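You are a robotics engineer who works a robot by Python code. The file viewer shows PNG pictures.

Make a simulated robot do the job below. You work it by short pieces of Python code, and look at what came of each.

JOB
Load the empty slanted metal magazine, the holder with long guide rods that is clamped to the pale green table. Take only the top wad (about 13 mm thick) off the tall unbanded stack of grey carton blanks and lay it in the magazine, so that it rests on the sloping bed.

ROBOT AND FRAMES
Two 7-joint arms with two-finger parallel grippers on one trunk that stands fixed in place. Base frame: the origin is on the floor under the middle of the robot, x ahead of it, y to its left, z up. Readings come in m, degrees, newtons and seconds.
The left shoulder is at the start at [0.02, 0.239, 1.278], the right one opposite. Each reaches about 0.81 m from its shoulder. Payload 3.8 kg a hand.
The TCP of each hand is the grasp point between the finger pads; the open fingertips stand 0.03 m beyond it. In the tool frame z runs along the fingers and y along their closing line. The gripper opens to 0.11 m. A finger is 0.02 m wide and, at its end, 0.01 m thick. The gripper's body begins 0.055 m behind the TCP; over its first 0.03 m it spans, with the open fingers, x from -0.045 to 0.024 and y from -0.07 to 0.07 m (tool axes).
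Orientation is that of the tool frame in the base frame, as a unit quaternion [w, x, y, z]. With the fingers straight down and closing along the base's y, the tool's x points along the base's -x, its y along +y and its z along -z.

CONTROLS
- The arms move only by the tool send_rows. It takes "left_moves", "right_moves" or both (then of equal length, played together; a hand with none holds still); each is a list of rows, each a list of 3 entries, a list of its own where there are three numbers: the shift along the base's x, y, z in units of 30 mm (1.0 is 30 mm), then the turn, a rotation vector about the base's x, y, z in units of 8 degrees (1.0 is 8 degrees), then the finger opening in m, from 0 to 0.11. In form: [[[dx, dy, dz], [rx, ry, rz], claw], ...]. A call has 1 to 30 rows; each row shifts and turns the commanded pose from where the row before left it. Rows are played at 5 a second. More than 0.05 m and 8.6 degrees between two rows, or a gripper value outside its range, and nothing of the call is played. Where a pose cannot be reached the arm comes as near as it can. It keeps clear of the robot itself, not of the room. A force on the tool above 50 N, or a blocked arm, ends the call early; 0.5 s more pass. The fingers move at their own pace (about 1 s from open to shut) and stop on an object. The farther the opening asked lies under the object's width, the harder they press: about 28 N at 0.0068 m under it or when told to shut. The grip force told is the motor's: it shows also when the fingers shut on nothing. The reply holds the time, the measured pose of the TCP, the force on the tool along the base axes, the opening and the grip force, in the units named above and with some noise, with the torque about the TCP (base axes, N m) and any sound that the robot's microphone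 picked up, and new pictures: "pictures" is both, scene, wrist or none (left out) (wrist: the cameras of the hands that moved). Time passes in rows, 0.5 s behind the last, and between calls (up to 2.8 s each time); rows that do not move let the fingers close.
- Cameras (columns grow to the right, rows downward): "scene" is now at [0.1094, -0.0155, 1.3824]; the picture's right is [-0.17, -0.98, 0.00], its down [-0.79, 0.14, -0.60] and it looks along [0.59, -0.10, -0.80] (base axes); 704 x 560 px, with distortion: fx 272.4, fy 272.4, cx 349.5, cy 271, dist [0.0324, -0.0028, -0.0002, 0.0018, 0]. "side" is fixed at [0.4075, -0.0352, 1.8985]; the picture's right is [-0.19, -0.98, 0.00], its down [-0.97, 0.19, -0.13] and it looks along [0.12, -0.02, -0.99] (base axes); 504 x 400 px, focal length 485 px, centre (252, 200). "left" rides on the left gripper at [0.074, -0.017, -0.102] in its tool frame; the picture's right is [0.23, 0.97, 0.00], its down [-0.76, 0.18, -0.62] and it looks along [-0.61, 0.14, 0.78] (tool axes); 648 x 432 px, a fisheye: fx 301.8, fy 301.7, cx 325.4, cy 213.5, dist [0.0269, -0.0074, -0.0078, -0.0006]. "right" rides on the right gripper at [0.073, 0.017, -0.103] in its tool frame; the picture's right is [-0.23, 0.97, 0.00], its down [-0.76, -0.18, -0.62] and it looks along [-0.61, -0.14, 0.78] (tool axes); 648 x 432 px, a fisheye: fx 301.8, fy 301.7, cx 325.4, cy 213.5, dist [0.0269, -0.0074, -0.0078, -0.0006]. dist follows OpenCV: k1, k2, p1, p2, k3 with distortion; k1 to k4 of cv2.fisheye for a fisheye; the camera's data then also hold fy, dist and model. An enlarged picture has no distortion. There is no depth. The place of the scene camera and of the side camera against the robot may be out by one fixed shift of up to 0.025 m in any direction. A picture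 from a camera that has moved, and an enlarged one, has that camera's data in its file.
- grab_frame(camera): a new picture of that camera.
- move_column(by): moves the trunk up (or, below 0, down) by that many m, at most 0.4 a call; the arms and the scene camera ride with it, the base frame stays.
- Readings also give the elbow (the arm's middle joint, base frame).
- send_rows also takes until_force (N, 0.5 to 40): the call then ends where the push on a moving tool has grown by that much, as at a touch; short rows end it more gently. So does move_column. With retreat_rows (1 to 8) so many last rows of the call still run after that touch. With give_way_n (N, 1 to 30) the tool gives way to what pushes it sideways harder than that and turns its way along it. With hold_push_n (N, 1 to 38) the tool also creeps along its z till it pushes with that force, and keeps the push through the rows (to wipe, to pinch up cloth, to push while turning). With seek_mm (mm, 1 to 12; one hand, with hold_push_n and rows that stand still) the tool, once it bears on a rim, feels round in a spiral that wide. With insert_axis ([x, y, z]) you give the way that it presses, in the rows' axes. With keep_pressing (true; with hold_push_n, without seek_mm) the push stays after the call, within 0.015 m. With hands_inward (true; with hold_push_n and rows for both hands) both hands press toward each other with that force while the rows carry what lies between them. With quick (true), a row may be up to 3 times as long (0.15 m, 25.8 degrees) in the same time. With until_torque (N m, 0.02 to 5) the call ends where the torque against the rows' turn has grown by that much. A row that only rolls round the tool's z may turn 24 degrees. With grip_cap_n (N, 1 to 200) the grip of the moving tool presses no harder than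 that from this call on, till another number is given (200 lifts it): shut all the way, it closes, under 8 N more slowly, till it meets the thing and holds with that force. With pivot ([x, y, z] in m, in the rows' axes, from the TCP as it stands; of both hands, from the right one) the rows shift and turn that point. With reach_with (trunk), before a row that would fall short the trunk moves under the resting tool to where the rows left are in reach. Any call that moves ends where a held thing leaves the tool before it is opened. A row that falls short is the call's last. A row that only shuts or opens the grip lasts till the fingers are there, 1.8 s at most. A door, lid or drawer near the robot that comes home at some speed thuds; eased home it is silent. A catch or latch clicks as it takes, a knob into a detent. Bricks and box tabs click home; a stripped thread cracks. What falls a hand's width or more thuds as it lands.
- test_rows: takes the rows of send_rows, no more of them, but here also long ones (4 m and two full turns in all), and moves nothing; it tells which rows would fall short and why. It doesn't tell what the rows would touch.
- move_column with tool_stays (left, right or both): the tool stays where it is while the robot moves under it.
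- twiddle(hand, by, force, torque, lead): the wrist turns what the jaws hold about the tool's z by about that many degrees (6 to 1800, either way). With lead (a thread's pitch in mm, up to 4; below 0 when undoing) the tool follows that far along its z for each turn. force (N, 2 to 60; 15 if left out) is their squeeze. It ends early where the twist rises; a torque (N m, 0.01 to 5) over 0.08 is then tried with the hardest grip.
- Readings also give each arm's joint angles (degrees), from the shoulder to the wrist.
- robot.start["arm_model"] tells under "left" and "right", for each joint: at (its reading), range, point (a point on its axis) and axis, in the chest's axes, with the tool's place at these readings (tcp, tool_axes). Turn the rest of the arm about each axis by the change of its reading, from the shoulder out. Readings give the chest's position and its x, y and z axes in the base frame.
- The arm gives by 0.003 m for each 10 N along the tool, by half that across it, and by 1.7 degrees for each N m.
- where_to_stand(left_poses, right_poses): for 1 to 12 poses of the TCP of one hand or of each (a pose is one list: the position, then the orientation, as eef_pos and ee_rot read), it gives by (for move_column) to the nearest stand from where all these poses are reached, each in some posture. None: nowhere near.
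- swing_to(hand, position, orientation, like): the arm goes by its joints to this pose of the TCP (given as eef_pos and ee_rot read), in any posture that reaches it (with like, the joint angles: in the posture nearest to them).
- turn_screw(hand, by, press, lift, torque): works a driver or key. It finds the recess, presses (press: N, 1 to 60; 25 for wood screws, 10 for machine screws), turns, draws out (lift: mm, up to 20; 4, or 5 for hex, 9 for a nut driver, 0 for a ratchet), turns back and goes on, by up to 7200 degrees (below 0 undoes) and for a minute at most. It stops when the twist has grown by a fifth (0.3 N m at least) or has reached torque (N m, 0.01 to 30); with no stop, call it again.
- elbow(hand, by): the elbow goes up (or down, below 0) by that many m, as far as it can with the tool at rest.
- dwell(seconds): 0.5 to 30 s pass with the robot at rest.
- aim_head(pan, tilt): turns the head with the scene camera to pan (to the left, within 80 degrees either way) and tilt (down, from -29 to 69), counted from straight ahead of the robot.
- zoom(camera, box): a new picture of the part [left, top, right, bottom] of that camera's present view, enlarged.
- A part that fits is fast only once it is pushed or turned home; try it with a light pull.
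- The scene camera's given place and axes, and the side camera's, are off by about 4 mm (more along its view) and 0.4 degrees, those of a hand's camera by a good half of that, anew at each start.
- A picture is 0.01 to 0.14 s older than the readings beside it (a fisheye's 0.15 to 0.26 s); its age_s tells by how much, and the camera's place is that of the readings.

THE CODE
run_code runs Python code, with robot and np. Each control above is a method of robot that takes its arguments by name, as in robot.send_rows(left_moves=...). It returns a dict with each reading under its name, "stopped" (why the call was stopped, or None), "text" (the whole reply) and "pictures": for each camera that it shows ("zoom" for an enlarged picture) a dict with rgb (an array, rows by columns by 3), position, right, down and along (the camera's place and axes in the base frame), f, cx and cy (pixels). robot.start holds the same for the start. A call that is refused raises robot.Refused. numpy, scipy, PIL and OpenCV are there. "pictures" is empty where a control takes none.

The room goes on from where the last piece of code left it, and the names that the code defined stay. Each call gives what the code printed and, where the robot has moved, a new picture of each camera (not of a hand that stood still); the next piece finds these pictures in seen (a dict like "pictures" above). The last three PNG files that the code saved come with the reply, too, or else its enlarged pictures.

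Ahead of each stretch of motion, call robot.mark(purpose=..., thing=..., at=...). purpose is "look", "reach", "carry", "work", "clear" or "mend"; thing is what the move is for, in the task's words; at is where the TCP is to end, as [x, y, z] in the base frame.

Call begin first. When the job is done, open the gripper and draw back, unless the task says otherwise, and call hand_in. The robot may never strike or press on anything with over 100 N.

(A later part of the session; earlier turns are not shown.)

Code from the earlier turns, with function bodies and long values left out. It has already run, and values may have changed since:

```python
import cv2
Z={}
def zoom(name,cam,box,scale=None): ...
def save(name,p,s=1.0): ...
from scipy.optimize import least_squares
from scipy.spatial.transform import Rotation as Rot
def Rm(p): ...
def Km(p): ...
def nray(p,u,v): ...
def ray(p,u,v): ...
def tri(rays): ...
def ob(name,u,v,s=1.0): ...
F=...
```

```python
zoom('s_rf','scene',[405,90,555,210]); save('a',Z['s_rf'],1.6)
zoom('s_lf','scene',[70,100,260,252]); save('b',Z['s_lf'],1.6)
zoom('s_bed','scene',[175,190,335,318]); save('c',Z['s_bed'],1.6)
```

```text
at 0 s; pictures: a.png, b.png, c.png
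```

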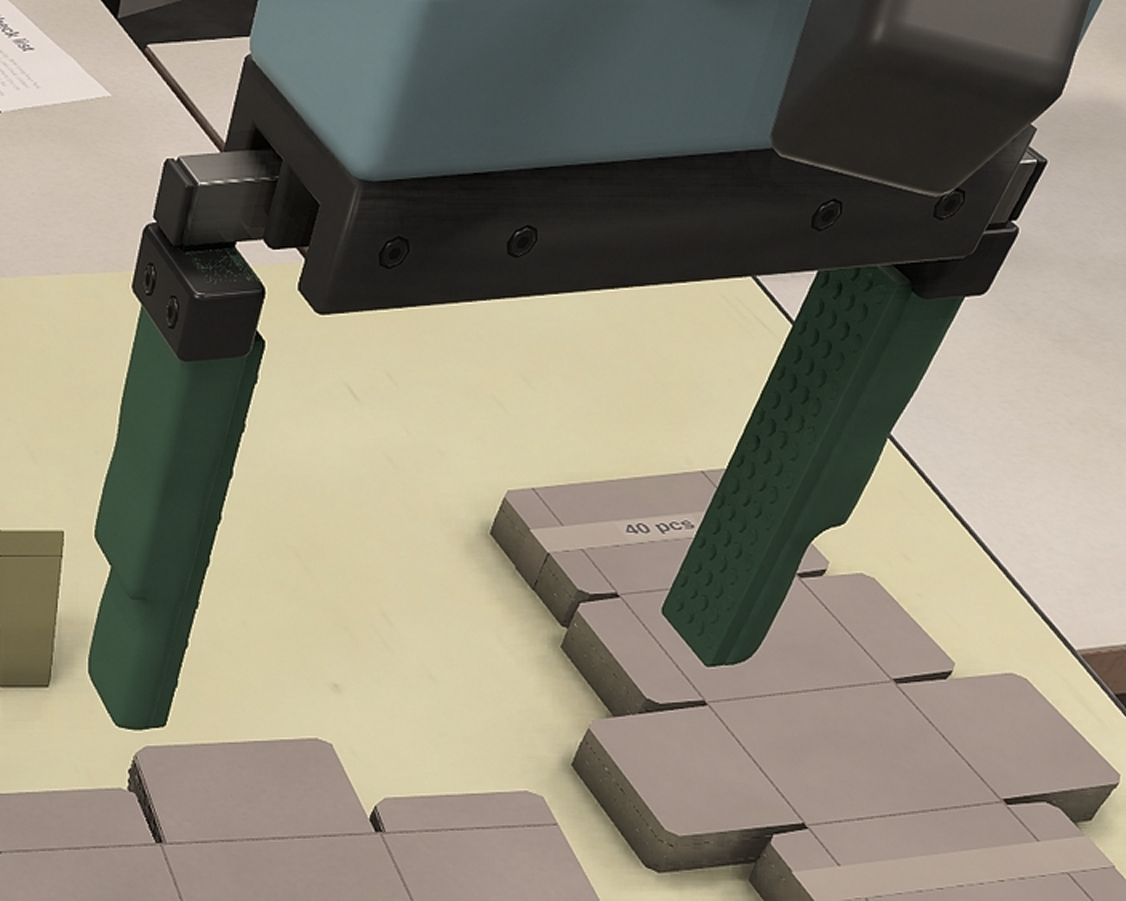

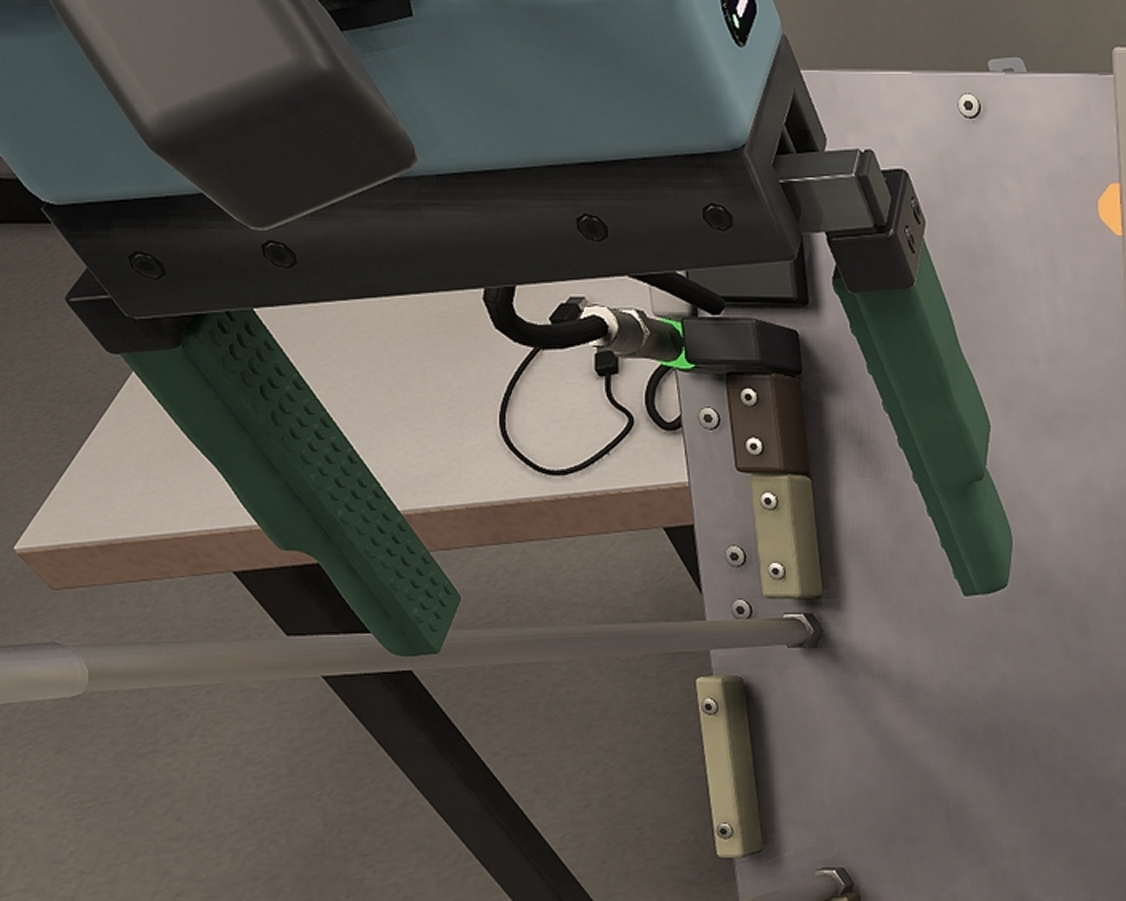

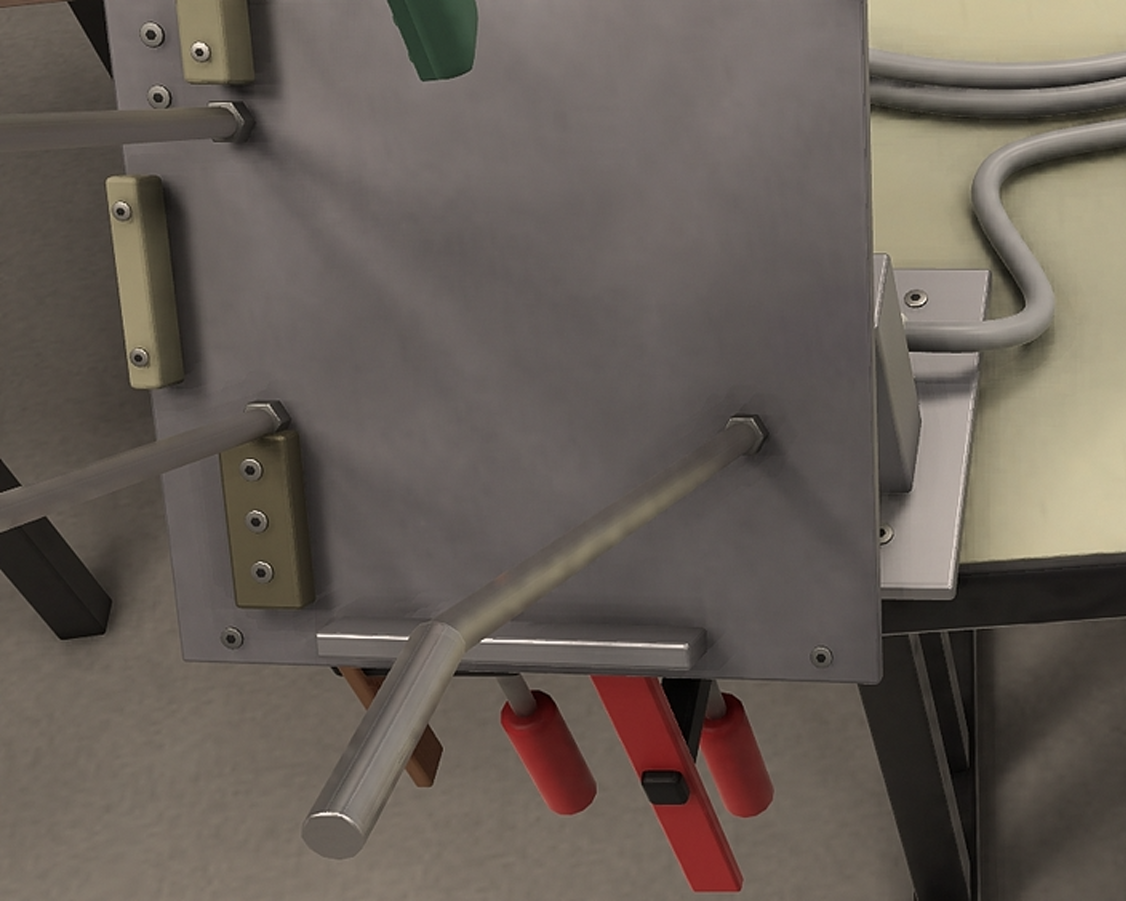

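```python
S=1.6
F.update({
'c1n':[ob('t_stack',177,252),ob('s_st1',659,447,S),ob('r_stack',662,494,S),ob('l_stack',518,823,S)],
'c1f':[ob('t_stack',166,152),ob('s_st1',579,142,S),ob('r_stack',680,675,S),ob('l_stack',540,904,S)],
'c2n':[ob('t_stack',273,243),ob('s_st2',185,352,S),ob('r_st1',745,839,S),ob('l_stack',409,793,S)],
'c2f':[ob('t_stack',261,142),ob('s_st2',76,49,S),ob('r_stack',483,694,S),ob('l_stack',445,880,S)],
'c3n':[ob('t_stack',371,233),ob('s_st2',623,328,S),ob('r_st1',176,899,S),ob('l_stack',284,758,S)],
'c3f':[ob('t_stack',358,133),ob('s_st2',484,28,S),ob('r_stack',290,711,S),ob('l_stack',338,853,S)],
'rodR0':[ob('t_mag',707,587,2),ob('s_bed',744,434,S),ob('l_bed',289,459,S),ob('r_mag',433,855,S)],
'rodL0':[ob('t_mag',394,583,2),ob('s_bed',266,417,S),ob('l_bed',771,660,S),ob('r_mag',647,850,S)],
'rodU0':[ob('t_mag',348,440,2),ob('s_bed',227,122,S),ob('l_bed',703,947,S),ob('r_mag',690,971,S)],
'scrR':[ob('t_mag',761,688,2),ob('s_bed',821,657,S),ob('l_bed',299,209,S),ob('r_mag',383,772,S)],
'scrL':[ob('t_mag',385,682,2),ob('s_bed',231,638,S),ob('l_bed',875,480,S),ob('r_mag',640,768,S)],
'scrT':[ob('t_mag',448,102,2),ob('s_lf',968,105,S)],
'b1':[ob('t_mag',405,664,2),ob('s_bed',261,572,S),ob('l_bed',826,514,S),ob('r_mag',645,787,S)],
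'b2':[ob('t_mag',400,641,2),ob('s_bed',256,521,S),ob('l_bed',813,562,S),ob('r_mag',652,807,S)],
'b3':[ob('s_bed',251,469,S),ob('l_bed',801,610,S),ob('r_mag',659,827,S)],
'k1':[ob('s_bed',139,357,S),ob('l_bed',864,748,S),ob('r_mag',726,867,S)],
'k2':[ob('t_mag',294,499,2),ob('s_bed',121,211,S),ob('l_bed',830,888,S),ob('r_mag',748,927,S)],
'm1':[ob('t_mag',338,424,2),ob('s_bed',200,51,S),ob('r_mag',730,995,S)],
'm2':[ob('t_mag',326,383,2),ob('s_lf',768,500,S),ob('r_mag',742,1031,S)],
'n1':[ob('t_mag',312,353,2),ob('s_lf',754,446,S)],
'n2':[ob('t_mag',303,323,2),ob('s_lf',748,397,S)],
'p1':[ob('t_mag',301,423,2),ob('s_lf',735,555,S)],
'corR':[ob('t_mag',797,697,2),ob('s_bed',881,682,S),ob('l_bed',249,160,S),ob('r_mag',354,766,S)],
'corL':[ob('s_bed',184,660,S),ob('l_bed',925,481,S),ob('r_mag',657,759,S)],
'corTR':[ob('t_mag',751,74,2),ob('s_mag',528,55)],
'rodR1':[ob('s_bed',440,636,S),ob('l_stack',941,610,S)],
'rodR2':[ob('s_bed',333,835,S),ob('l_stack',1006,368,S),ob('side0',175.5,329)],
'ledgeR':[ob('s_bed',688,648,S),ob('l_bed',431,258,S),ob('r_mag',459,759,S)],
'ledgeL':[ob('s_bed',318,635,S),ob('l_bed',795,427,S),ob('t_mag',449,700,2)],
'boxA':[ob('t_mag',657,479,2),ob('s_mag',449,179)],
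'boxB':[ob('t_mag',744,479,2),ob('s_mag',497,181)],
'boxC':[ob('t_mag',633,296,2),ob('s_mag',442,44)],
'boxD':[ob('t_mag',728,296,2),ob('s_mag',492,44)],
})
G={ # gripper screws: hand, index (-y to +y), observations
('right',0):[ob('right0',135,307),ob('s_rf',950,203,S)],('right',1):[ob('right0',198,303),ob('s_rf',826,214,S)],
('right',2):[ob('right0',434,273),ob('s_rf',523,241,S)],('right',3):[ob('right0',530,252),ob('s_rf',394,252,S)],
('left',0):[ob('left0',132,244),ob('s_lf',717,216,S)],('left',1):[ob('left0',233,267),ob('s_lf',592,228,S)],
('left',2):[ob('left0',472,298),ob('s_lf',279,254,S)],('left',3):[ob('left0',531,302),ob('s_lf',146,265,S)]}
def q2R(q): return Rot.from_quat([q[1],q[2],q[3],q[0]])
def R2q(R):
    q=R.as_quat(); return [q[3],q[0],q[1],q[2]]
HP={h:(np.array(robot.start[h+'_eef_pos']),q2R(robot.start[h+'_ee_rot'])) for h in('left','right')}
def camof(n):
    if n.startswith('side') or n.startswith('t_'): return 1
    if n.startswith('s'): return 0
    return 2 if n.startswith('l') else 3
names=list(F)
X0=np.array([tri([ray(Z[n],u,v) for n,u,v in F[k]])[0] for k in names])
def cray(n,u,v,C):
    o,d=ray(Z[n],u,v);c=C[camof(n)]
    return o+c[:3],Rot.from_rotvec(c[3:]).apply(d)
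pre={(n,u,v):ray(Z[n],u,v) for o in list(F.values())+list(G.values()) for n,u,v in o}
def res(x,det=False):
    C=x[:24].reshape(4,6);com=x[24:27];g=x[27:31];X=x[31:].reshape(-1,3);r=[]
    RR=[Rot.from_rotvec(c[3:]).as_matrix() for c in C]
    def e(P,n,u,v):
        o,d=pre[(n,u,v)];i=camof(n);o=o+C[i,:3];d=RR[i]@d;w=P-o
        return np.cross(w/np.linalg.norm(w),d)/max(0.7/Z[n]['f'],0.0007)
    for k,P in zip(names,X):
        for o in F[k]: r+=list(e(P,*o))
    for (h,i),oo in G.items():
        P=HP[h][0]+HP[h][1].apply([g[0],[-g[1],-g[2],g[2],g[1]][i],g[3]])
        for o in oo: r+=list(e(P,*o)*0.3)
    r+=list(com/0.015)
    for i in(0,1): r+=list((C[i,:3]-com)/0.003)+list(C[i,3:]/np.radians(.3))
    for i in(2,3): r+=list(C[i,:3]/0.0018)+list(C[i,3:]/np.radians(.2))
    return np.array(r)
x0=np.r_[np.zeros(27),0.024,0.055,0.035,-0.06,X0.ravel()]
sol=least_squares(res,x0,loss='soft_l1',x_scale=0.001)
C=sol.x[:24].reshape(4,6);print(C[:,:3]*1000,np.degrees(C[:,3:]),sol.x[24:31],sol.cost,len(sol.fun))
P={}
for k in names:
    P[k],e=tri([cray(*o,C) for o in F[k]]);print(k,P[k],e)
```

```text
[[-13.2176  -6.3016   3.628 ]
 [-16.8656  -5.196    8.011 ]
 [  2.6018  -3.1842  -0.4558]
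 [ -1.9863  -1.1433   0.377 ]] [[ 0.0475 -0.0359 -0.1032]
 [ 0.2303  0.164  -0.1899]
 [ 0.0966 -0.0094  0.0961]
 [-0.1788  0.0804  0.0192]] [-0.0147 -0.0056  0.0056  0.0292  0.0458  0.0251 -0.0677] 29.28291261096501 444
c1n [ 0.6005 -0.2532  0.8697] [0.2, 0.3, 0.4, 0.3]
c1f [ 0.6897 -0.2627  0.8703] [0.6, 0.3, 0.3, 0.5]
c2n [ 0.5921 -0.3365  0.8699] [0.5, 0.2, 0.2, 0.6]
c2f [ 0.6823 -0.3468  0.8689] [0.3, 0.1, 0.2, 0.3]
c3n [ 0.5828 -0.4214  0.871 ] [0.4, 0.2, 0.2, 0.3]
c3f [ 0.6725 -0.4313  0.87  ] [0.4, 0.1, 0.6, 0.2]
c0n [ 0.6101 -0.1615  0.8693] [0.7, 0.6, 0.2]
c0f [ 0.6989 -0.1704  0.8702] [0.2, 0.2, 0.2]
c4n [ 0.5755 -0.49    0.8707] [0.2, 0.2]
c4f [ 0.6653 -0.5004  0.8698] [0.3, 0.1, 0.2]
rodR0 [0.547  0.0639 0.8928] [0.4, 0.5, 0.5, 0.3]
rodL0 [0.5811 0.2244 0.8939] [0.4, 0.7, 0.3, 1.3]
rodU0 [0.6421 0.2144 0.9702] [1.0, 0.5, 0.6, 0.6]
scrR [0.4952 0.0511 0.8301] [0.4, 0.4, 0.1, 0.2]
scrL [0.5397 0.2555 0.8305] [0.3, 0.4, 0.2, 0.4]
scrT [0.739  0.111  1.1142] [0.2, 0.2]
rodR1 [0.3595 0.1039 1.0466] [0.4, 0.4]
rodL1 [0.4065 0.2622 1.0362] [0.7, 0.7]
rodR2 [0.3017 0.1129 1.0656] [0.6, 1.3, 1.8]
rodL2 [0.3455 0.279  1.0531] [0.0, 0.0]
rodU1 [0.417  0.2598 1.1535] [1.5, 1.5]
rodU2 [0.3717 0.2754 1.1882] [0.2, 0.2]
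b1 [0.5432 0.2349 0.8596] [0.2, 0.1, 0.3, 0.4]
b2 [0.5539 0.232  0.874 ] [0.2, 0.3, 0.1, 0.5]
b3 [0.5649 0.2298 0.8877] [0.0, 0.3, 0.3]
k1 [0.591  0.256  0.9202] [0.0, 0.1, 0.0]
k2 [0.6208 0.2501 0.9568] [0.2, 0.2, 0.3, 0.2]
m1 [0.6429 0.2113 0.9983] [0.2, 0.3, 0.2]
m2 [0.6583 0.2081 1.0178] [0.5, 0.4, 0.7]
n1 [0.6681 0.2078 1.034 ] [0.2, 0.2]
n2 [0.6785 0.2059 1.047 ] [0.2, 0.2]
p1 [0.645  0.225  1.0052] [1.3, 1.3]
corR [0.4877 0.0328 0.82  ] [0.7, 0.4, 0.5, 0.7]
corL [0.5396 0.2756 0.8214] [0.1, 0.1, 0.1]
corTR [ 0.7233 -0.0181  1.1195] [0.2, 0.2]
ledgeR [0.4932 0.0938 0.8496] [0.6, 1.1, 0.8]
ledgeL [0.5203 0.2174 0.8495] [0.1, 0.2, 0.1]
boxA [0.5637 0.0541 1.1031] [0.1, 0.1]
boxB [0.5567 0.0183 1.1017] [0.2, 0.2]
boxC [0.6208 0.0418 1.1754] [0.0, 0.0]
boxD [0.6133 0.0058 1.1758] [0.0, 0.0]
at 0 s; pictures: none, as the robot has not moved
```

```python
def unit(v): v=np.array(v,float); return v/np.linalg.norm(v)
def hit(o_,p0,n):
    o,d=cray(*o_,C); return o+d*np.dot(p0-o,n)/np.dot(d,n)
yaw=np.arctan2(*( (P['corL']-P['corR'])[:2] ))
print('yaw',np.degrees(yaw),np.degrees(np.arctan2(*((P['scrL']-P['scrR'])[:2]))))
bu=unit([np.sin(yaw),np.cos(yaw),0]);bh=np.array([bu[1],-bu[0],0])
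w=P['corTR']-P['corR'];sl=np.arctan2(w[2],w@bh);print('slope',np.degrees(sl),w@bu)
w=P['scrT']-P['scrR'];print(np.degrees(np.arctan2(w[2],w@bh)))
bv=bh*np.cos(sl)+np.array([0,0,np.sin(sl)]);bn=np.cross(bv,bu);print(bu,bv,bn)
B0=P['corR'].copy();BM=np.array([bu,bv,bn])
def tob(p): return BM@(np.array(p)-B0)
def fromb(q): return B0+BM.T@np.array(q)
for k in names:
    if not(k[0]=='c' and k[1].isdigit()): print(k,(tob(P[k])*1000).round(1))
# blank
zt=0.870
sa=unit(((P['c0n']+P['c0f'])-(P['c4n']+P['c4f']))*[1,1,0]);sb=np.array([sa[1],-sa[0],0])
S0=(P['c0n']+P['c0f']+P['c4n']+P['c4f'])/4;S0[2]=zt
print(S0,sa,sb,np.degrees(np.arctan2(sa[0],sa[1])))
def tos(p): return np.array([(p-S0)@sa,(p-S0)@sb,p[2]-zt])
def froms(q): return S0+sa*q[0]+sb*q[1]+np.array([0,0,q[2]])
up=np.array([0,0,1.])
pts=[('s_st1',[(119,113),(143,98),(524,80),(551,92),(566,47),(586,34),(906,17),(930,29),(187,524),(218,538),(638,513),(658,498),(697,526),(729,541),(1083,520),(1103,505)]),
('s_st2',[(281,565),(316,581),(686,559),(706,542),(668,392),(702,405),(995,389),(1010,374)]),]
for n,l in pts:
    for u,v in l: print(n,u,v,(tos(hit(ob(n,u,v,S),S0,up))*1000).round(1))
for u,v in [(319,210),(326,204),(415,200),(424,205),(444,236),(450,231),(526,228),(533,232)]: print(u,v,(tos(hit(ob('s_stack',u,v),S0,up))*1000).round(1))
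for k in names:
    if (k[0]=='c' and k[1].isdigit()): print(k,(tos(P[k])*1000).round(1))
# bottom corners
for o in [[ob('s_st2',215,818,S),ob('r_st1',668,254,S)],[ob('s_st2',563,790,S),ob('r_st1',222,323,S)],[ob('s_st1',175,798,S),ob('r_stack',880,331,S)]]:
    X,e=tri([cray(*a,C) for a in o]);print(X,tos(X)*1000,e)
```

```text
yaw 12.070466260496262 12.279360910740124
slope 51.168718323119705 -0.0004960309916096029
51.50486597202171
[0.2091 0.9779 0.    ] [ 0.6132 -0.1311  0.779 ] [-0.7618  0.1629  0.627 ]
rodR0 [42.8 89.   5.5]
rodL0 [206.9  89.8   6.4]
rodU0 [209.9 187.8   6.1]
scrR [19.5 10.1  3.6]
scrL [228.7  10.8   3.2]
scrT [129.  373.1   5.7]
rodR1 [ 42.8  88.6 251.3]
rodL1 [207.4  88.5 234.7]
rodR2 [ 39.5  66.7 308.7]
rodL2 [211.   62.2 294.5]
rodU1 [207.2 186.7 299.9]
rodU2 [213.  183.9 358.7]
b1 [209.2  38.4  15.5]
b2 [208.7  56.5  15.9]
b3 [208.9  74.2  15.7]
k1 [239.9 112.1  20.4]
k2 [240.4 159.7  19.7]
m1 [207.  210.6  22.6]
m2 [207.1 235.7  22.6]
n1 [208.9 254.3  25.2]
n2 [209.2 271.2  25.1]
p1 [220.8 215.6  27.6]
corR [0. 0. 0.]
corL [248.3   1.1   0.9]
corTR [ -0.5 384.5   0. ]
ledgeR [60.8 18.4 24.3]
ledgeL [187.4  18.8  23.7]
boxA [ 36.8 264.3 123.1]
boxB [  0.2 263.7 121.7]
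boxC [ 36.7 357.2 122.9]
boxD [ -0.1 357.7 122.9]
[ 0.6374 -0.3306  0.87  ] [ 0.103   0.9947 -0.    ] [ 0.9947 -0.103   0.    ] 5.914665151146014
s_st1 119 113 [166.1  60.7   0. ]
s_st1 143 98 [160.7  65.1   0. ]
s_st1 524 80 [80.9 65.1  0. ]
s_st1 551 92 [76.  60.9  0. ]
s_st1 566 47 [70.4 75.1  0. ]
s_st1 586 34 [65.4 79.   0. ]
s_st1 906 17 [-3.  79.7  0. ]
s_st1 930 29 [-7.2 75.4  0. ]
s_st1 187 524 [165.5 -58.6   0. ]
s_st1 218 538 [160.1 -62.7   0. ]
s_st1 638 513 [ 80.4 -61.9   0. ]
s_st1 658 498 [ 75.9 -58.2   0. ]
s_st1 697 526 [ 70.  -66.1   0. ]
s_st1 729 541 [ 64.8 -70.4   0. ]
s_st1 1083 520 [ -2.7 -69.8   0. ]
s_st1 1103 505 [ -7.5 -66.2   0. ]
s_st2 281 565 [ -14.1 -100.8    0. ]
s_st2 316 581 [ -19.4 -105.2    0. ]
s_st2 686 559 [ -88.4 -104.7    0. ]
s_st2 706 542 [ -93.5 -100.8    0. ]
s_st2 668 392 [-99.4 -62.    0. ]
s_st2 702 405 [-104.7  -65.9    0. ]
s_st2 995 389 [-161.6  -65.7    0. ]
s_st2 1010 374 [-166.  -62.    0.]
319 210 [-11.4  98.1   0. ]
326 204 [-18.4 105.    0. ]
415 200 [-87.8 104.8   0. ]
424 205 [-93.   98.3   0. ]
444 236 [-97.2  60.8   0. ]
450 231 [-103.4   66.2    0. ]
526 228 [-161.4   65.5    0. ]
533 232 [-165.    60.5    0. ]
c1n [ 73.1 -44.7  -0.3]
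c1f [73.  45.   0.3]
c2n [-10.6 -44.5  -0.1]
c2f [-11.5  46.2  -1.1]
c3n [-96. -45.   1.]
c3f [-96.6  45.3  -0. ]
c0n [165.4 -44.6  -0.7]
c0f [165.6  44.6   0.2]
c4n [-165.   -45.2    0.7]
c4f [-166.1   45.2   -0.2]
[ 0.5281 -0.3349  0.8066] [ -15.5889 -108.3233  -63.3946] [0.2, 0.2]
[ 0.5232 -0.4045  0.8064] [ -85.3144 -105.9908  -63.6207] [0.5, 0.5]
[ 0.5848 -0.1583  0.8052] [165.9291 -70.0979 -64.8139] [0.3, 0.3]
at 0 s; pictures: none, as the robot has not moved
```

```python
zoom('t_tab','side',[250,0,504,202]); save('a',Z['t_tab'],2)
zoom('s_tab','scene',[370,130,620,290]); save('b',Z['s_tab'],1.6)
zoom('s_box','scene',[235,100,335,180]); save('c',Z['s_box'],1.6)
```

```text
at 0 s; pictures: a.png, b.png, c.png
```

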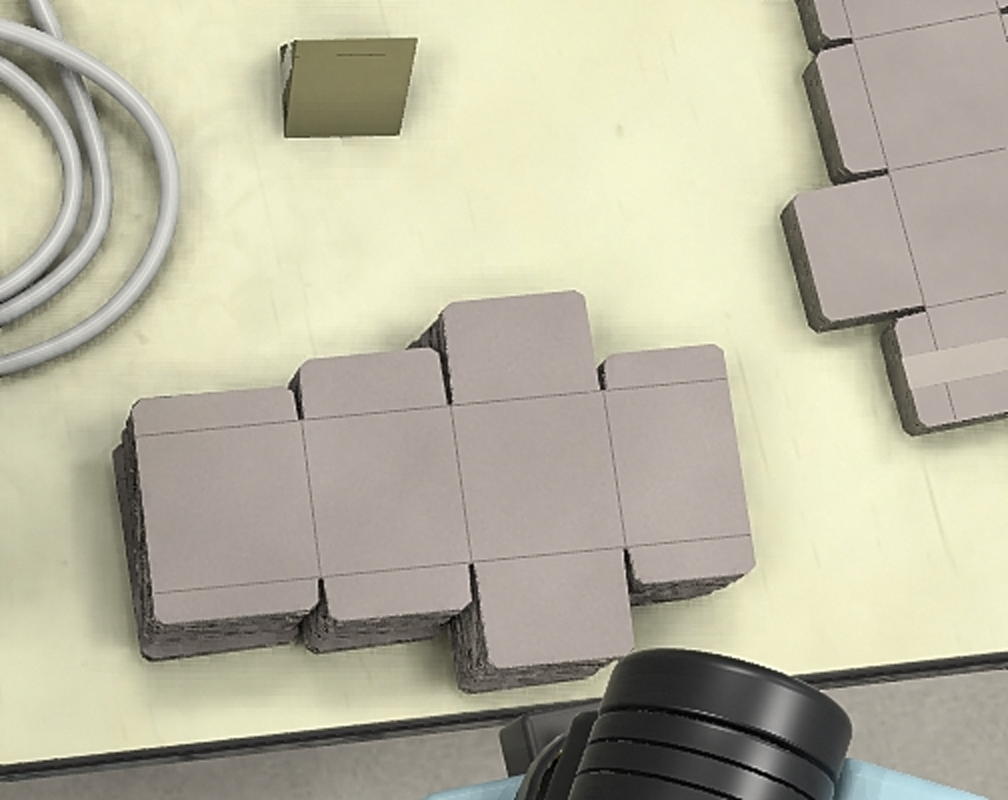

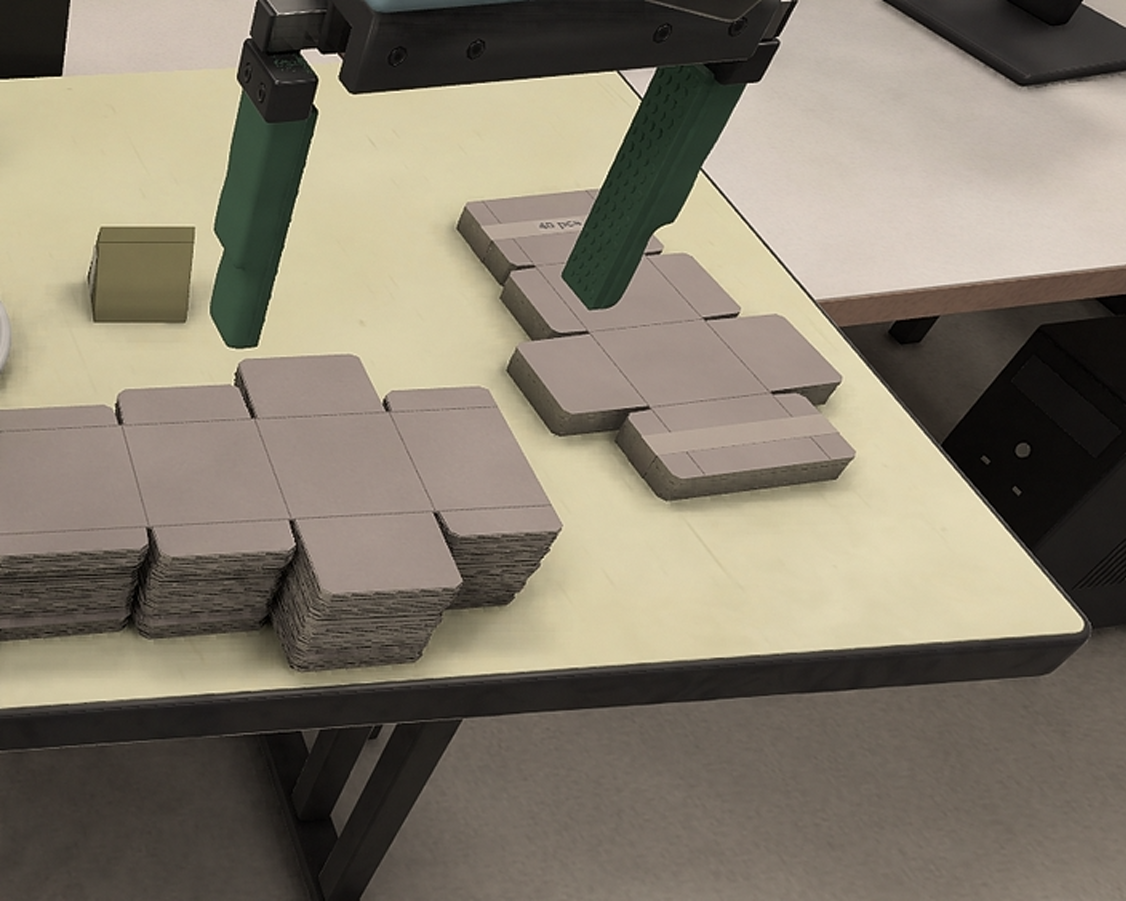

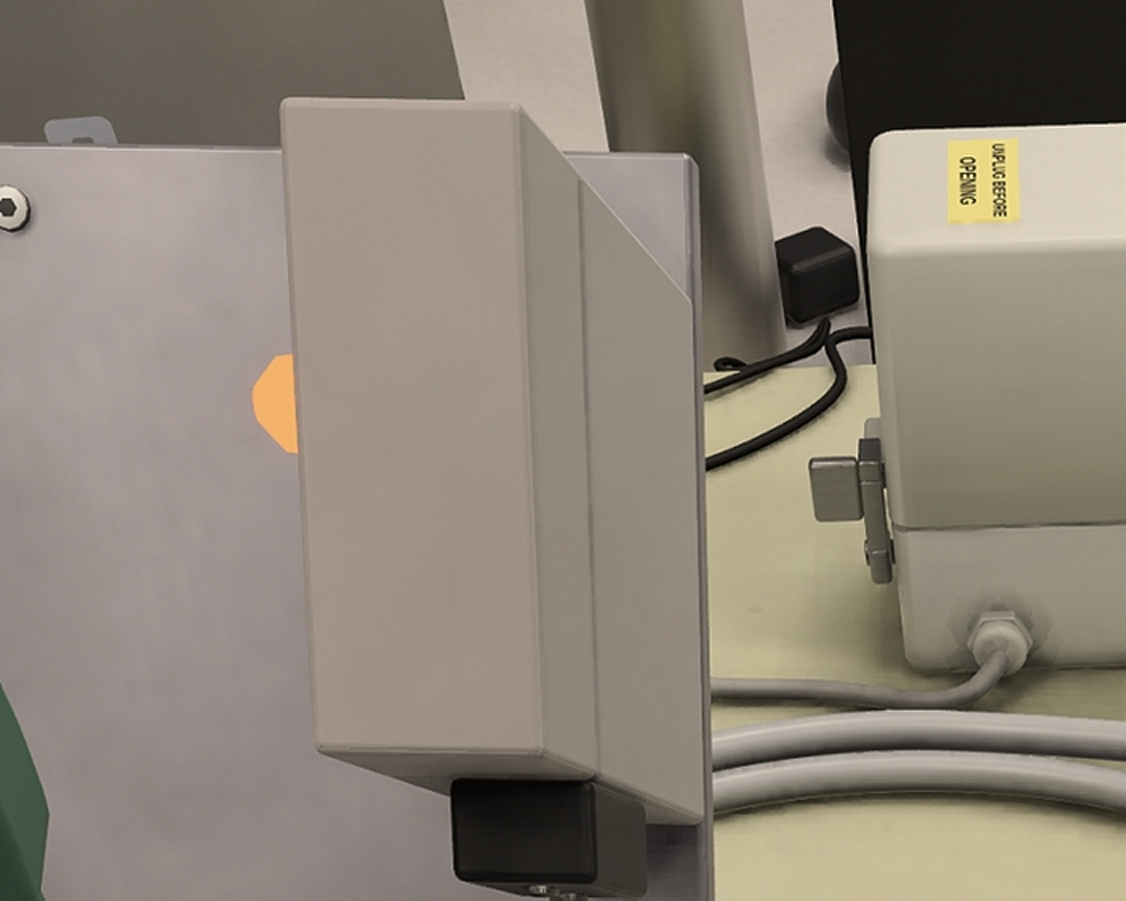

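```python
zoom('s_tips','scene',[0,180,180,324]); save('a',Z['s_tips'],1.6)
zoom('t_tips','side',[40,190,230,341]); save('b',Z['t_tips'],2)
zoom('l_tips','left',[440,50,640,250]); save('c',Z['l_tips'],1.6)
```

```text
at 0 s; pictures: a.png, b.png, c.png
```

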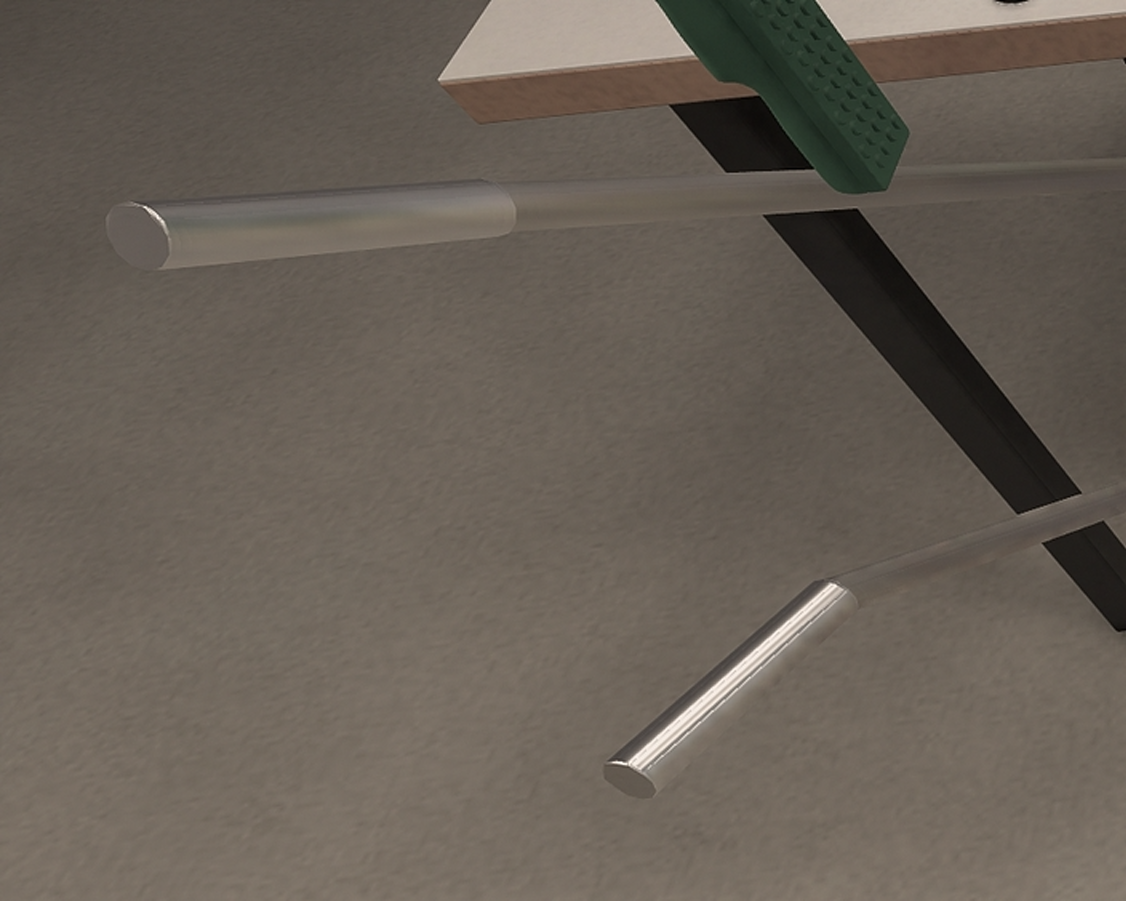

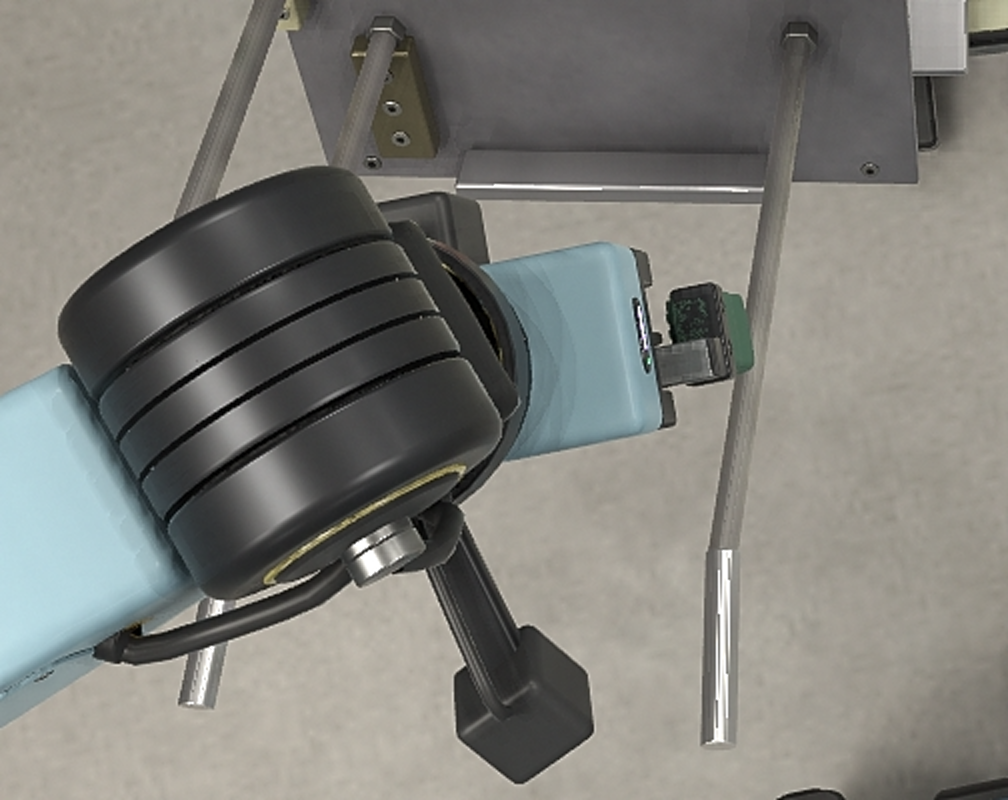

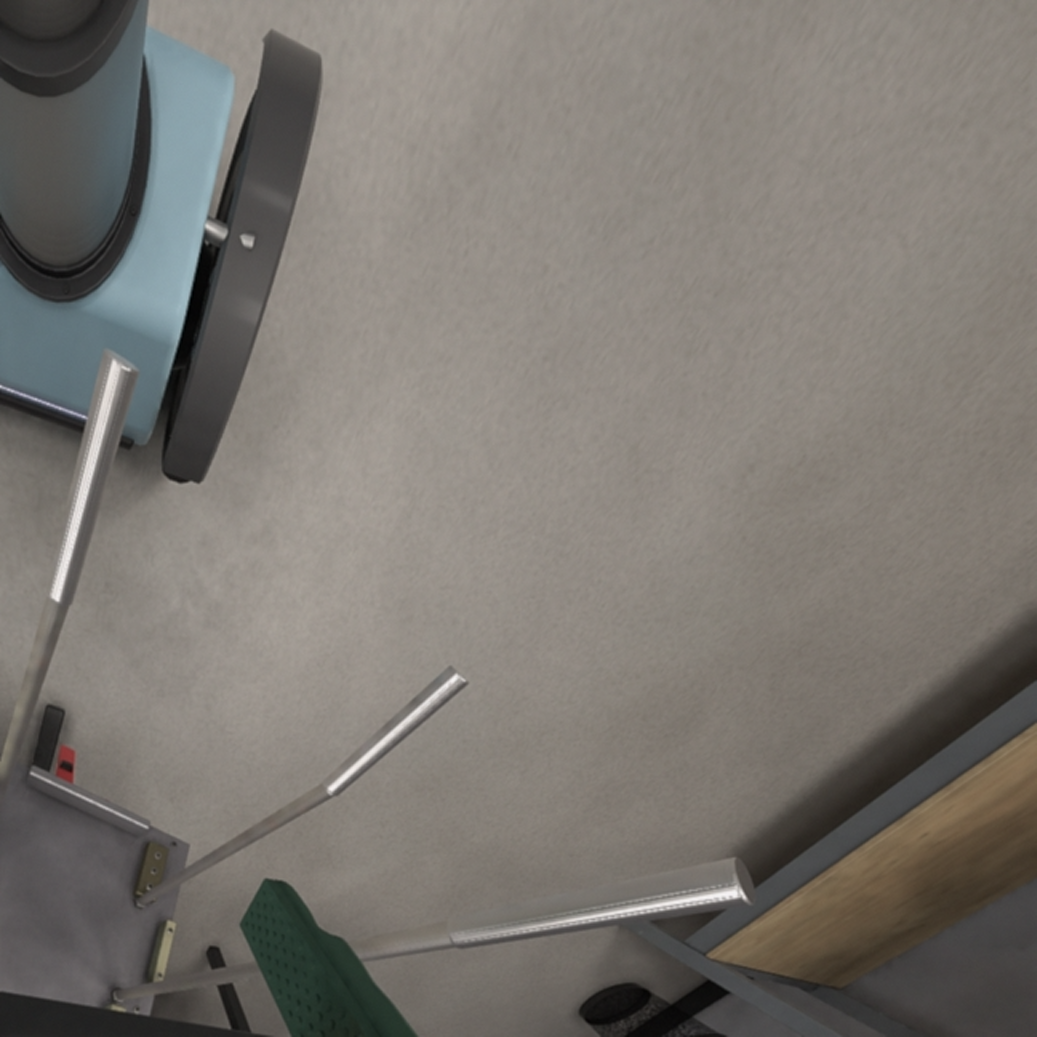

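```python
def T3(*o): 
    X,e=tri([cray(*a,C) for a in o]); return X,e
def pb(k,*o):
    X,e=T3(*o);print(k,X,(tob(X)*1000).round(1),e);return X
pb('U2',ob('s_tips',137,236,S),ob('l_tips',743,880,S))
pb('U1',ob('s_tips',492,207,S),ob('l_tips',452,936,S))
pb('L2',ob('s_tips',629,781,S),ob('l_tips',459,674,S),ob('t_tips',196,704,2))
pb('L1',ob('s_tips',838,593,S),ob('l_tips',331,790,S))
pb('R2',ob('s_bed',333,835,S),ob('l_tips',121,360,S),ob('t_tips',718,743,2))
pb('R1',ob('s_bed',440,640,S),ob('l_tips',60,602,S),ob('t_tips',722,549,2))
# rod diameters
def dia(n,a,b,X):
    o,d1=cray(*ob(n,*a),C);o,d2=cray(*ob(n,*b),C);return np.linalg.norm(np.cross(d1,d2))*np.linalg.norm(X-o)*1000
print(dia('s_tips',(560,179,S),(562,230,S),P['rodU1']+bn*-0.012),dia('t_tips',(707,549,2),(738,549,2),P['rodR1']),dia('t_tips',(781,36,2),(817,36,2),P['rodR0']))
def hb(o,ax,val):
    n=BM[ax];return (tob(hit(o,B0+n*val,n))*1000).round(1)
print('black',[hb(ob('s_box',u,v,S),0,0.002) for u,v in[(596,780),(597,880),(646,803),(646,892)]],hb(ob('s_box',453,877,S),2,0.08))
print('box foot',hb(ob('s_box',700,824,S),0,0.0),hb(ob('s_box',691,303,S),0,0.0))
print('orange',pb('or',ob('s_box',253,403,S),ob('t_mag',621,360,2)))
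print('ledge foot',hb(ob('l_bed',418,288,S),2,0),hb(ob('l_bed',766,456,S),2,0),hb(ob('t_tips',465,150,2),2,0))
print('b block',hb(ob('s_bed',314,604,S),2,0),hb(ob('s_bed',298,434,S),2,0),hb(ob('l_bed',750,640,S),2,0))
print('k block',hb(ob('s_bed',184,382,S),2,0),hb(ob('s_bed',162,178,S),2,0),hb(ob('r_mag',687,867,S),2,0),hb(ob('r_mag',716,946,S),2,0))
print('m block',hb(ob('s_lf',822,596,S),2,0),hb(ob('s_lf',811,477,S),2,0),hb(ob('s_lf',802,378,S),2,0),hb(ob('s_lf',800,330,S),2,0),hb(ob('t_mag',329,243,2),2,0),hb(ob('t_mag',303,112,2),2,0))
tz=np.array([0,0,.805])
for o in [ob('t_tab',0,768,2),ob('t_tab',1000,655,2),ob('s_tab',1080,631,S),ob('s_tab',10,707,S),ob('s_tab',667,500,S),ob('s_tab',557,434,S),ob('s_tab',95,320,S),ob('s_tab',186,322,S)]:
    X=hit(o,tz,up);print(o[0],X,(tos(X)*1000).round(0))
X,e=T3(ob('s_tab',100,227,S),ob('t_tab',297,40,2));print('olive',X,tos(X),e)
X,e=T3(ob('s_tab',672,476,S),ob('t_tab',925,424,2));print('bundle',X,tos(X),e)
# finger shape
def totool(h,X): return HP[h][1].inv().apply(X-HP[h][0])*1000
for h,n,l in [('right','s_rf',[(706,665),(735,663),(752,653),(805,540),(843,524),(890,432),(963,296),(1000,285),(1018,226),(905,290)]),('left','s_lf',[(440,653),(410,655),(390,648),(320,560),(280,549),(220,472),(122,355),(66,298),(185,338)])]:
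    for u,v in l:
        X=hit(ob(n,u,v,S),HP[h][0]+HP[h][1].apply([0.01,0,0]),HP[h][1].apply([1,0,0]));print(h,u,v,totool(h,X).round(1))
for u,v in[(323,314),(358,181),(975,255)]:
    h='right';X=hit(ob('s_rf',u,v,S),HP[h][0]+HP[h][1].apply([0.027,0,0]),HP[h][1].apply([1,0,0]));print('body',totool(h,X).round(1))
```

```text
U2 [0.3716 0.2757 1.1877] [213.3 183.4 358.5] [0.2, 0.2]
U1 [0.4186 0.2636 1.1518] [211.2 185.9 298.3] [0.1, 0.1]
L2 [0.3453 0.2797 1.0518] [211.7  60.9 294.1] [0.3, 0.4, 0.5]
L1 [0.4059 0.2621 1.0365] [207.1  88.4 235.4] [0.7, 0.7]
R2 [0.301  0.1128 1.0664] [ 39.2  67.  309.7] [0.4, 0.4, 0.6]
R1 [0.3606 0.1045 1.0439] [ 43.6  87.1 248.9] [0.1, 0.3, 0.3]
10.428570041826797 10.09178756811699 14.20706077761585
black [array([  2. , 265.1,  82.1]), array([  2. , 248.6,  83.6]), array([  2. , 265.1,  44.6]), array([  2. , 249.3,  46.7])] [ 28.2 248.9  80. ]
box foot [ -0.  264.9   7.4] [ -0.  358.8   4.2]
or [0.6073 0.0559 1.1378] [ 47.6 317.8 111.9] [0.2, 0.2]
orange [0.6073 0.0559 1.1378]
ledge foot [61.1 15.6 -0. ] [188.6  18.1  -0. ] [189.5  15.1   0. ]
b block [199.9  23.    0. ] [199.7  83.7  -0. ] [200.3  83.5   0. ]
k block [237.5 100.8   0. ] [237.2 169.4   0. ] [242.7  99.9   0. ] [243.3 166.1  -0. ]
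m block [202.8 201.5   0. ] [202.5 245.4   0. ] [202.1 280.8  -0. ] [201.1 297.7   0. ] [197.4 297.7  -0. ] [194.  364.4  -0. ]
t_tab [ 0.5401 -0.0606  0.805 ] [ 259. -125.  -65.]
t_tab [ 0.4898 -0.6437  0.805 ] [-327. -115.  -65.]
s_tab [ 0.4774 -0.8141  0.805 ] [-497. -109.  -65.]
s_tab [ 0.5339 -0.16    0.805 ] [ 159. -121.  -65.]
s_tab [ 0.6279 -0.628   0.805 ] [-297.   21.  -65.]
s_tab [ 0.7026 -0.588   0.805 ] [-249.   91.  -65.]
s_tab [ 0.886  -0.3063  0.805 ] [ 50. 245. -65.]
s_tab [ 0.8715 -0.3734  0.805 ] [-18. 237. -65.]
olive [ 0.9104 -0.3091  0.8668] [ 0.0495  0.2693 -0.0032] [0.0, 0.0]
bundle [ 0.6291 -0.6238  0.8253] [-0.2925  0.0219 -0.0447] [1.7, 1.7]
right 706 665 [ 10.  -59.8  29.8]
right 735 663 [ 10.  -66.1  30.1]
right 752 653 [ 10.  -68.9  28.2]
right 805 540 [ 10.  -67.9   3.5]
right 843 524 [ 10.  -74.3   0.8]
right 890 432 [ 10.  -74.1 -17.3]
right 963 296 [ 10.  -74.6 -41.8]
right 1000 285 [ 10.  -80.7 -43.2]
right 1018 226 [ 10.  -78.1 -53.2]
right 905 290 [ 10.  -62.6 -43.8]
left 440 653 [10.  58.8 29.9]
left 410 655 [10.  64.8 29.6]
left 390 648 [10.  67.6 27.2]
left 320 560 [10.  67.7  3.7]
left 280 549 [10.  73.2  0.2]
left 220 472 [ 10.   72.9 -18. ]
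left 122 355 [ 10.   73.4 -43. ]
left 66 298 [ 10.   74.9 -54.2]
left 185 338 [ 10.   61.2 -45.1]
body [ 27.   53.6 -58. ]
body [ 27.   54.  -77.6]
body [ 27.  -56.9 -57.9]
at 0 s; pictures: none, as the robot has not moved
```

```python
zoom('r_f1','right',[130,150,260,280]); save('a',Z['r_f1'],1.6)
zoom('r_f2','right',[420,110,550,240]); save('b',Z['r_f2'],1.6)
for nm,o in [('near',[ob('s_rf',706,665,S),ob('r_stack',106,440,S)]),('far',[ob('s_rf',662,613,S),ob('r_stack',174,569,S)])]:
    X,e=T3(*o);print(nm,totool('right',X),e)
AM=robot.start['arm_model']
def fk(h,q,chest=None,full=False):
    m=AM[h];T=np.eye(4);pts=[];axs=[]
    for i in range(7):
        a=unit(m['axis'][i]);p=np.array(m['point'][i]);pts.append(T[:3,:3]@p+T[:3,3]);axs.append(T[:3,:3]@a)
        R=Rot.from_rotvec(a*np.radians(q[i]-m['at'][i])).as_matrix();Ti=np.eye(4);Ti[:3,:3]=R;Ti[:3,3]=p-R@p;T=T@Ti
    c=np.array([0.001,0,1.2781 if chest is None else chest])
    p=T[:3,:3]@np.array(m['tcp'])+T[:3,3]+c;R=Rot.from_matrix(T[:3,:3]@np.array(m['tool_axes']).T)
    return (p,R,np.array(pts)+c,np.array(axs)) if full else (p,R)
def ik(h,p,R,q0,chest,wq=0.0005,mid=None):
    lo,hi=np.array(AM[h]['range']).T;q0=np.clip(np.array(q0,float),lo+2.1,hi-2.1)
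    def f(q):
        pp,RR=fk(h,q,chest);return np.r_[(pp-p)*100,(RR*R.inv()).as_rotvec()*30,(q-q0)*wq]
    s=least_squares(f,q0,bounds=(lo+2,hi-2));return s.x,np.linalg.norm(s.fun[:3])*10,np.degrees(np.linalg.norm(s.fun[3:6])/30)
print(fk('right',AM['right']['at'])[0])
```

```text
near [ 15.3365 -55.4841  25.7448] [0.4, 0.4]
far [ -4.5904 -56.6375  27.188 ] [0.0, 0.0]
[ 0.4219 -0.2439  1.1673]
at 0 s; pictures: a.png, b.png
```

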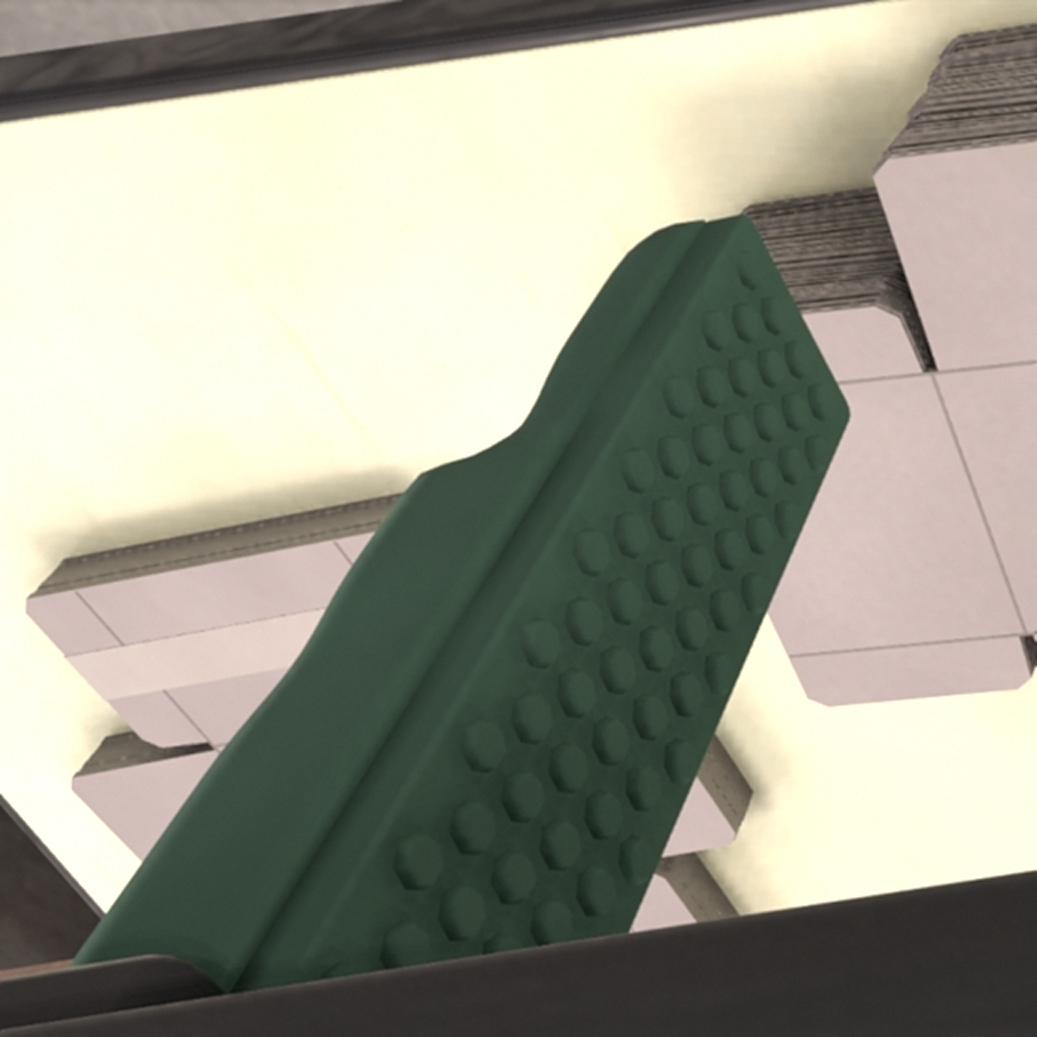

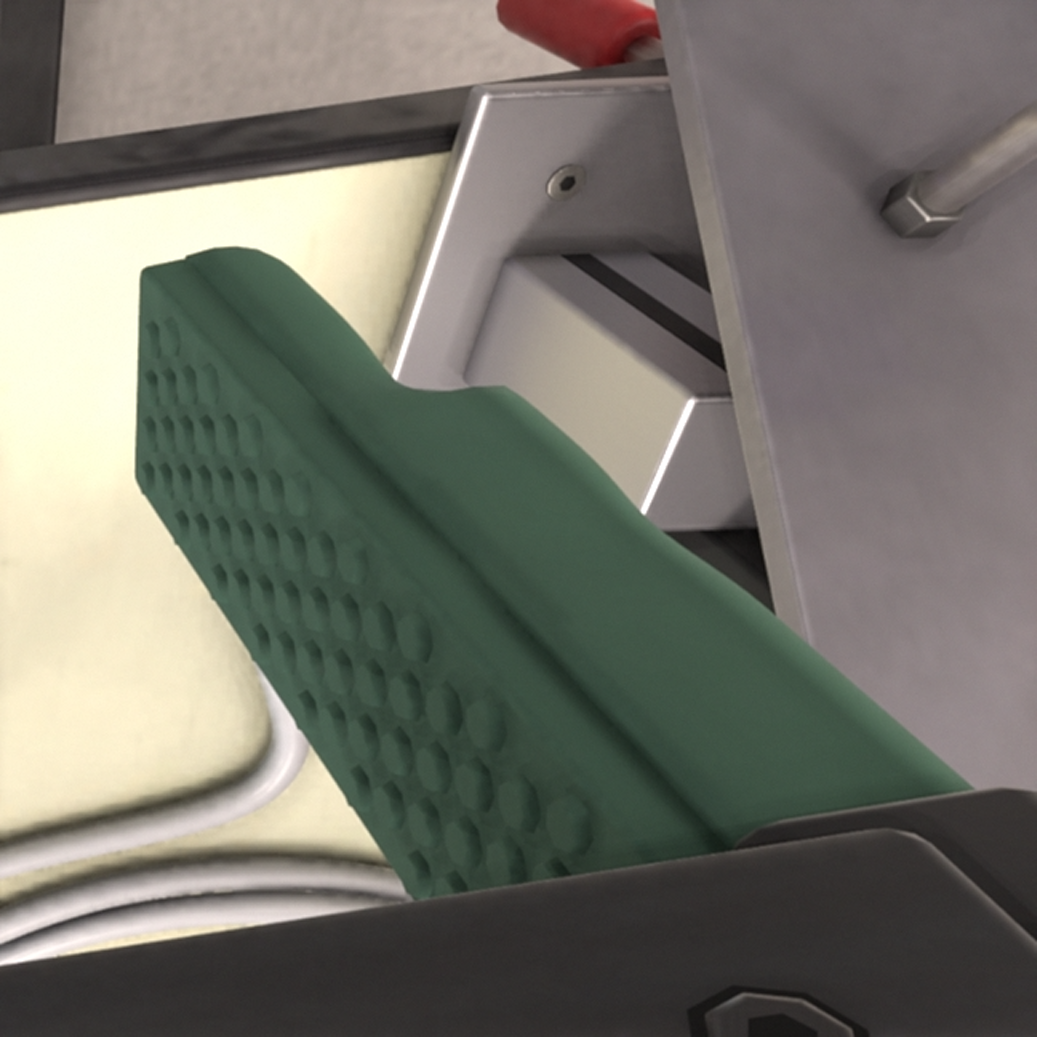

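```python
zoom('l_f1','left',[110,100,240,230]); save('a',Z['l_f1'],1.6)
zoom('l_f2','left',[415,155,545,285]); save('b',Z['l_f2'],1.6)
zoom('r_body','right',[90,200,600,400]); save('c',Z['r_body'],1.6)
```

```text
at 0 s; pictures: a.png, b.png, c.png
```

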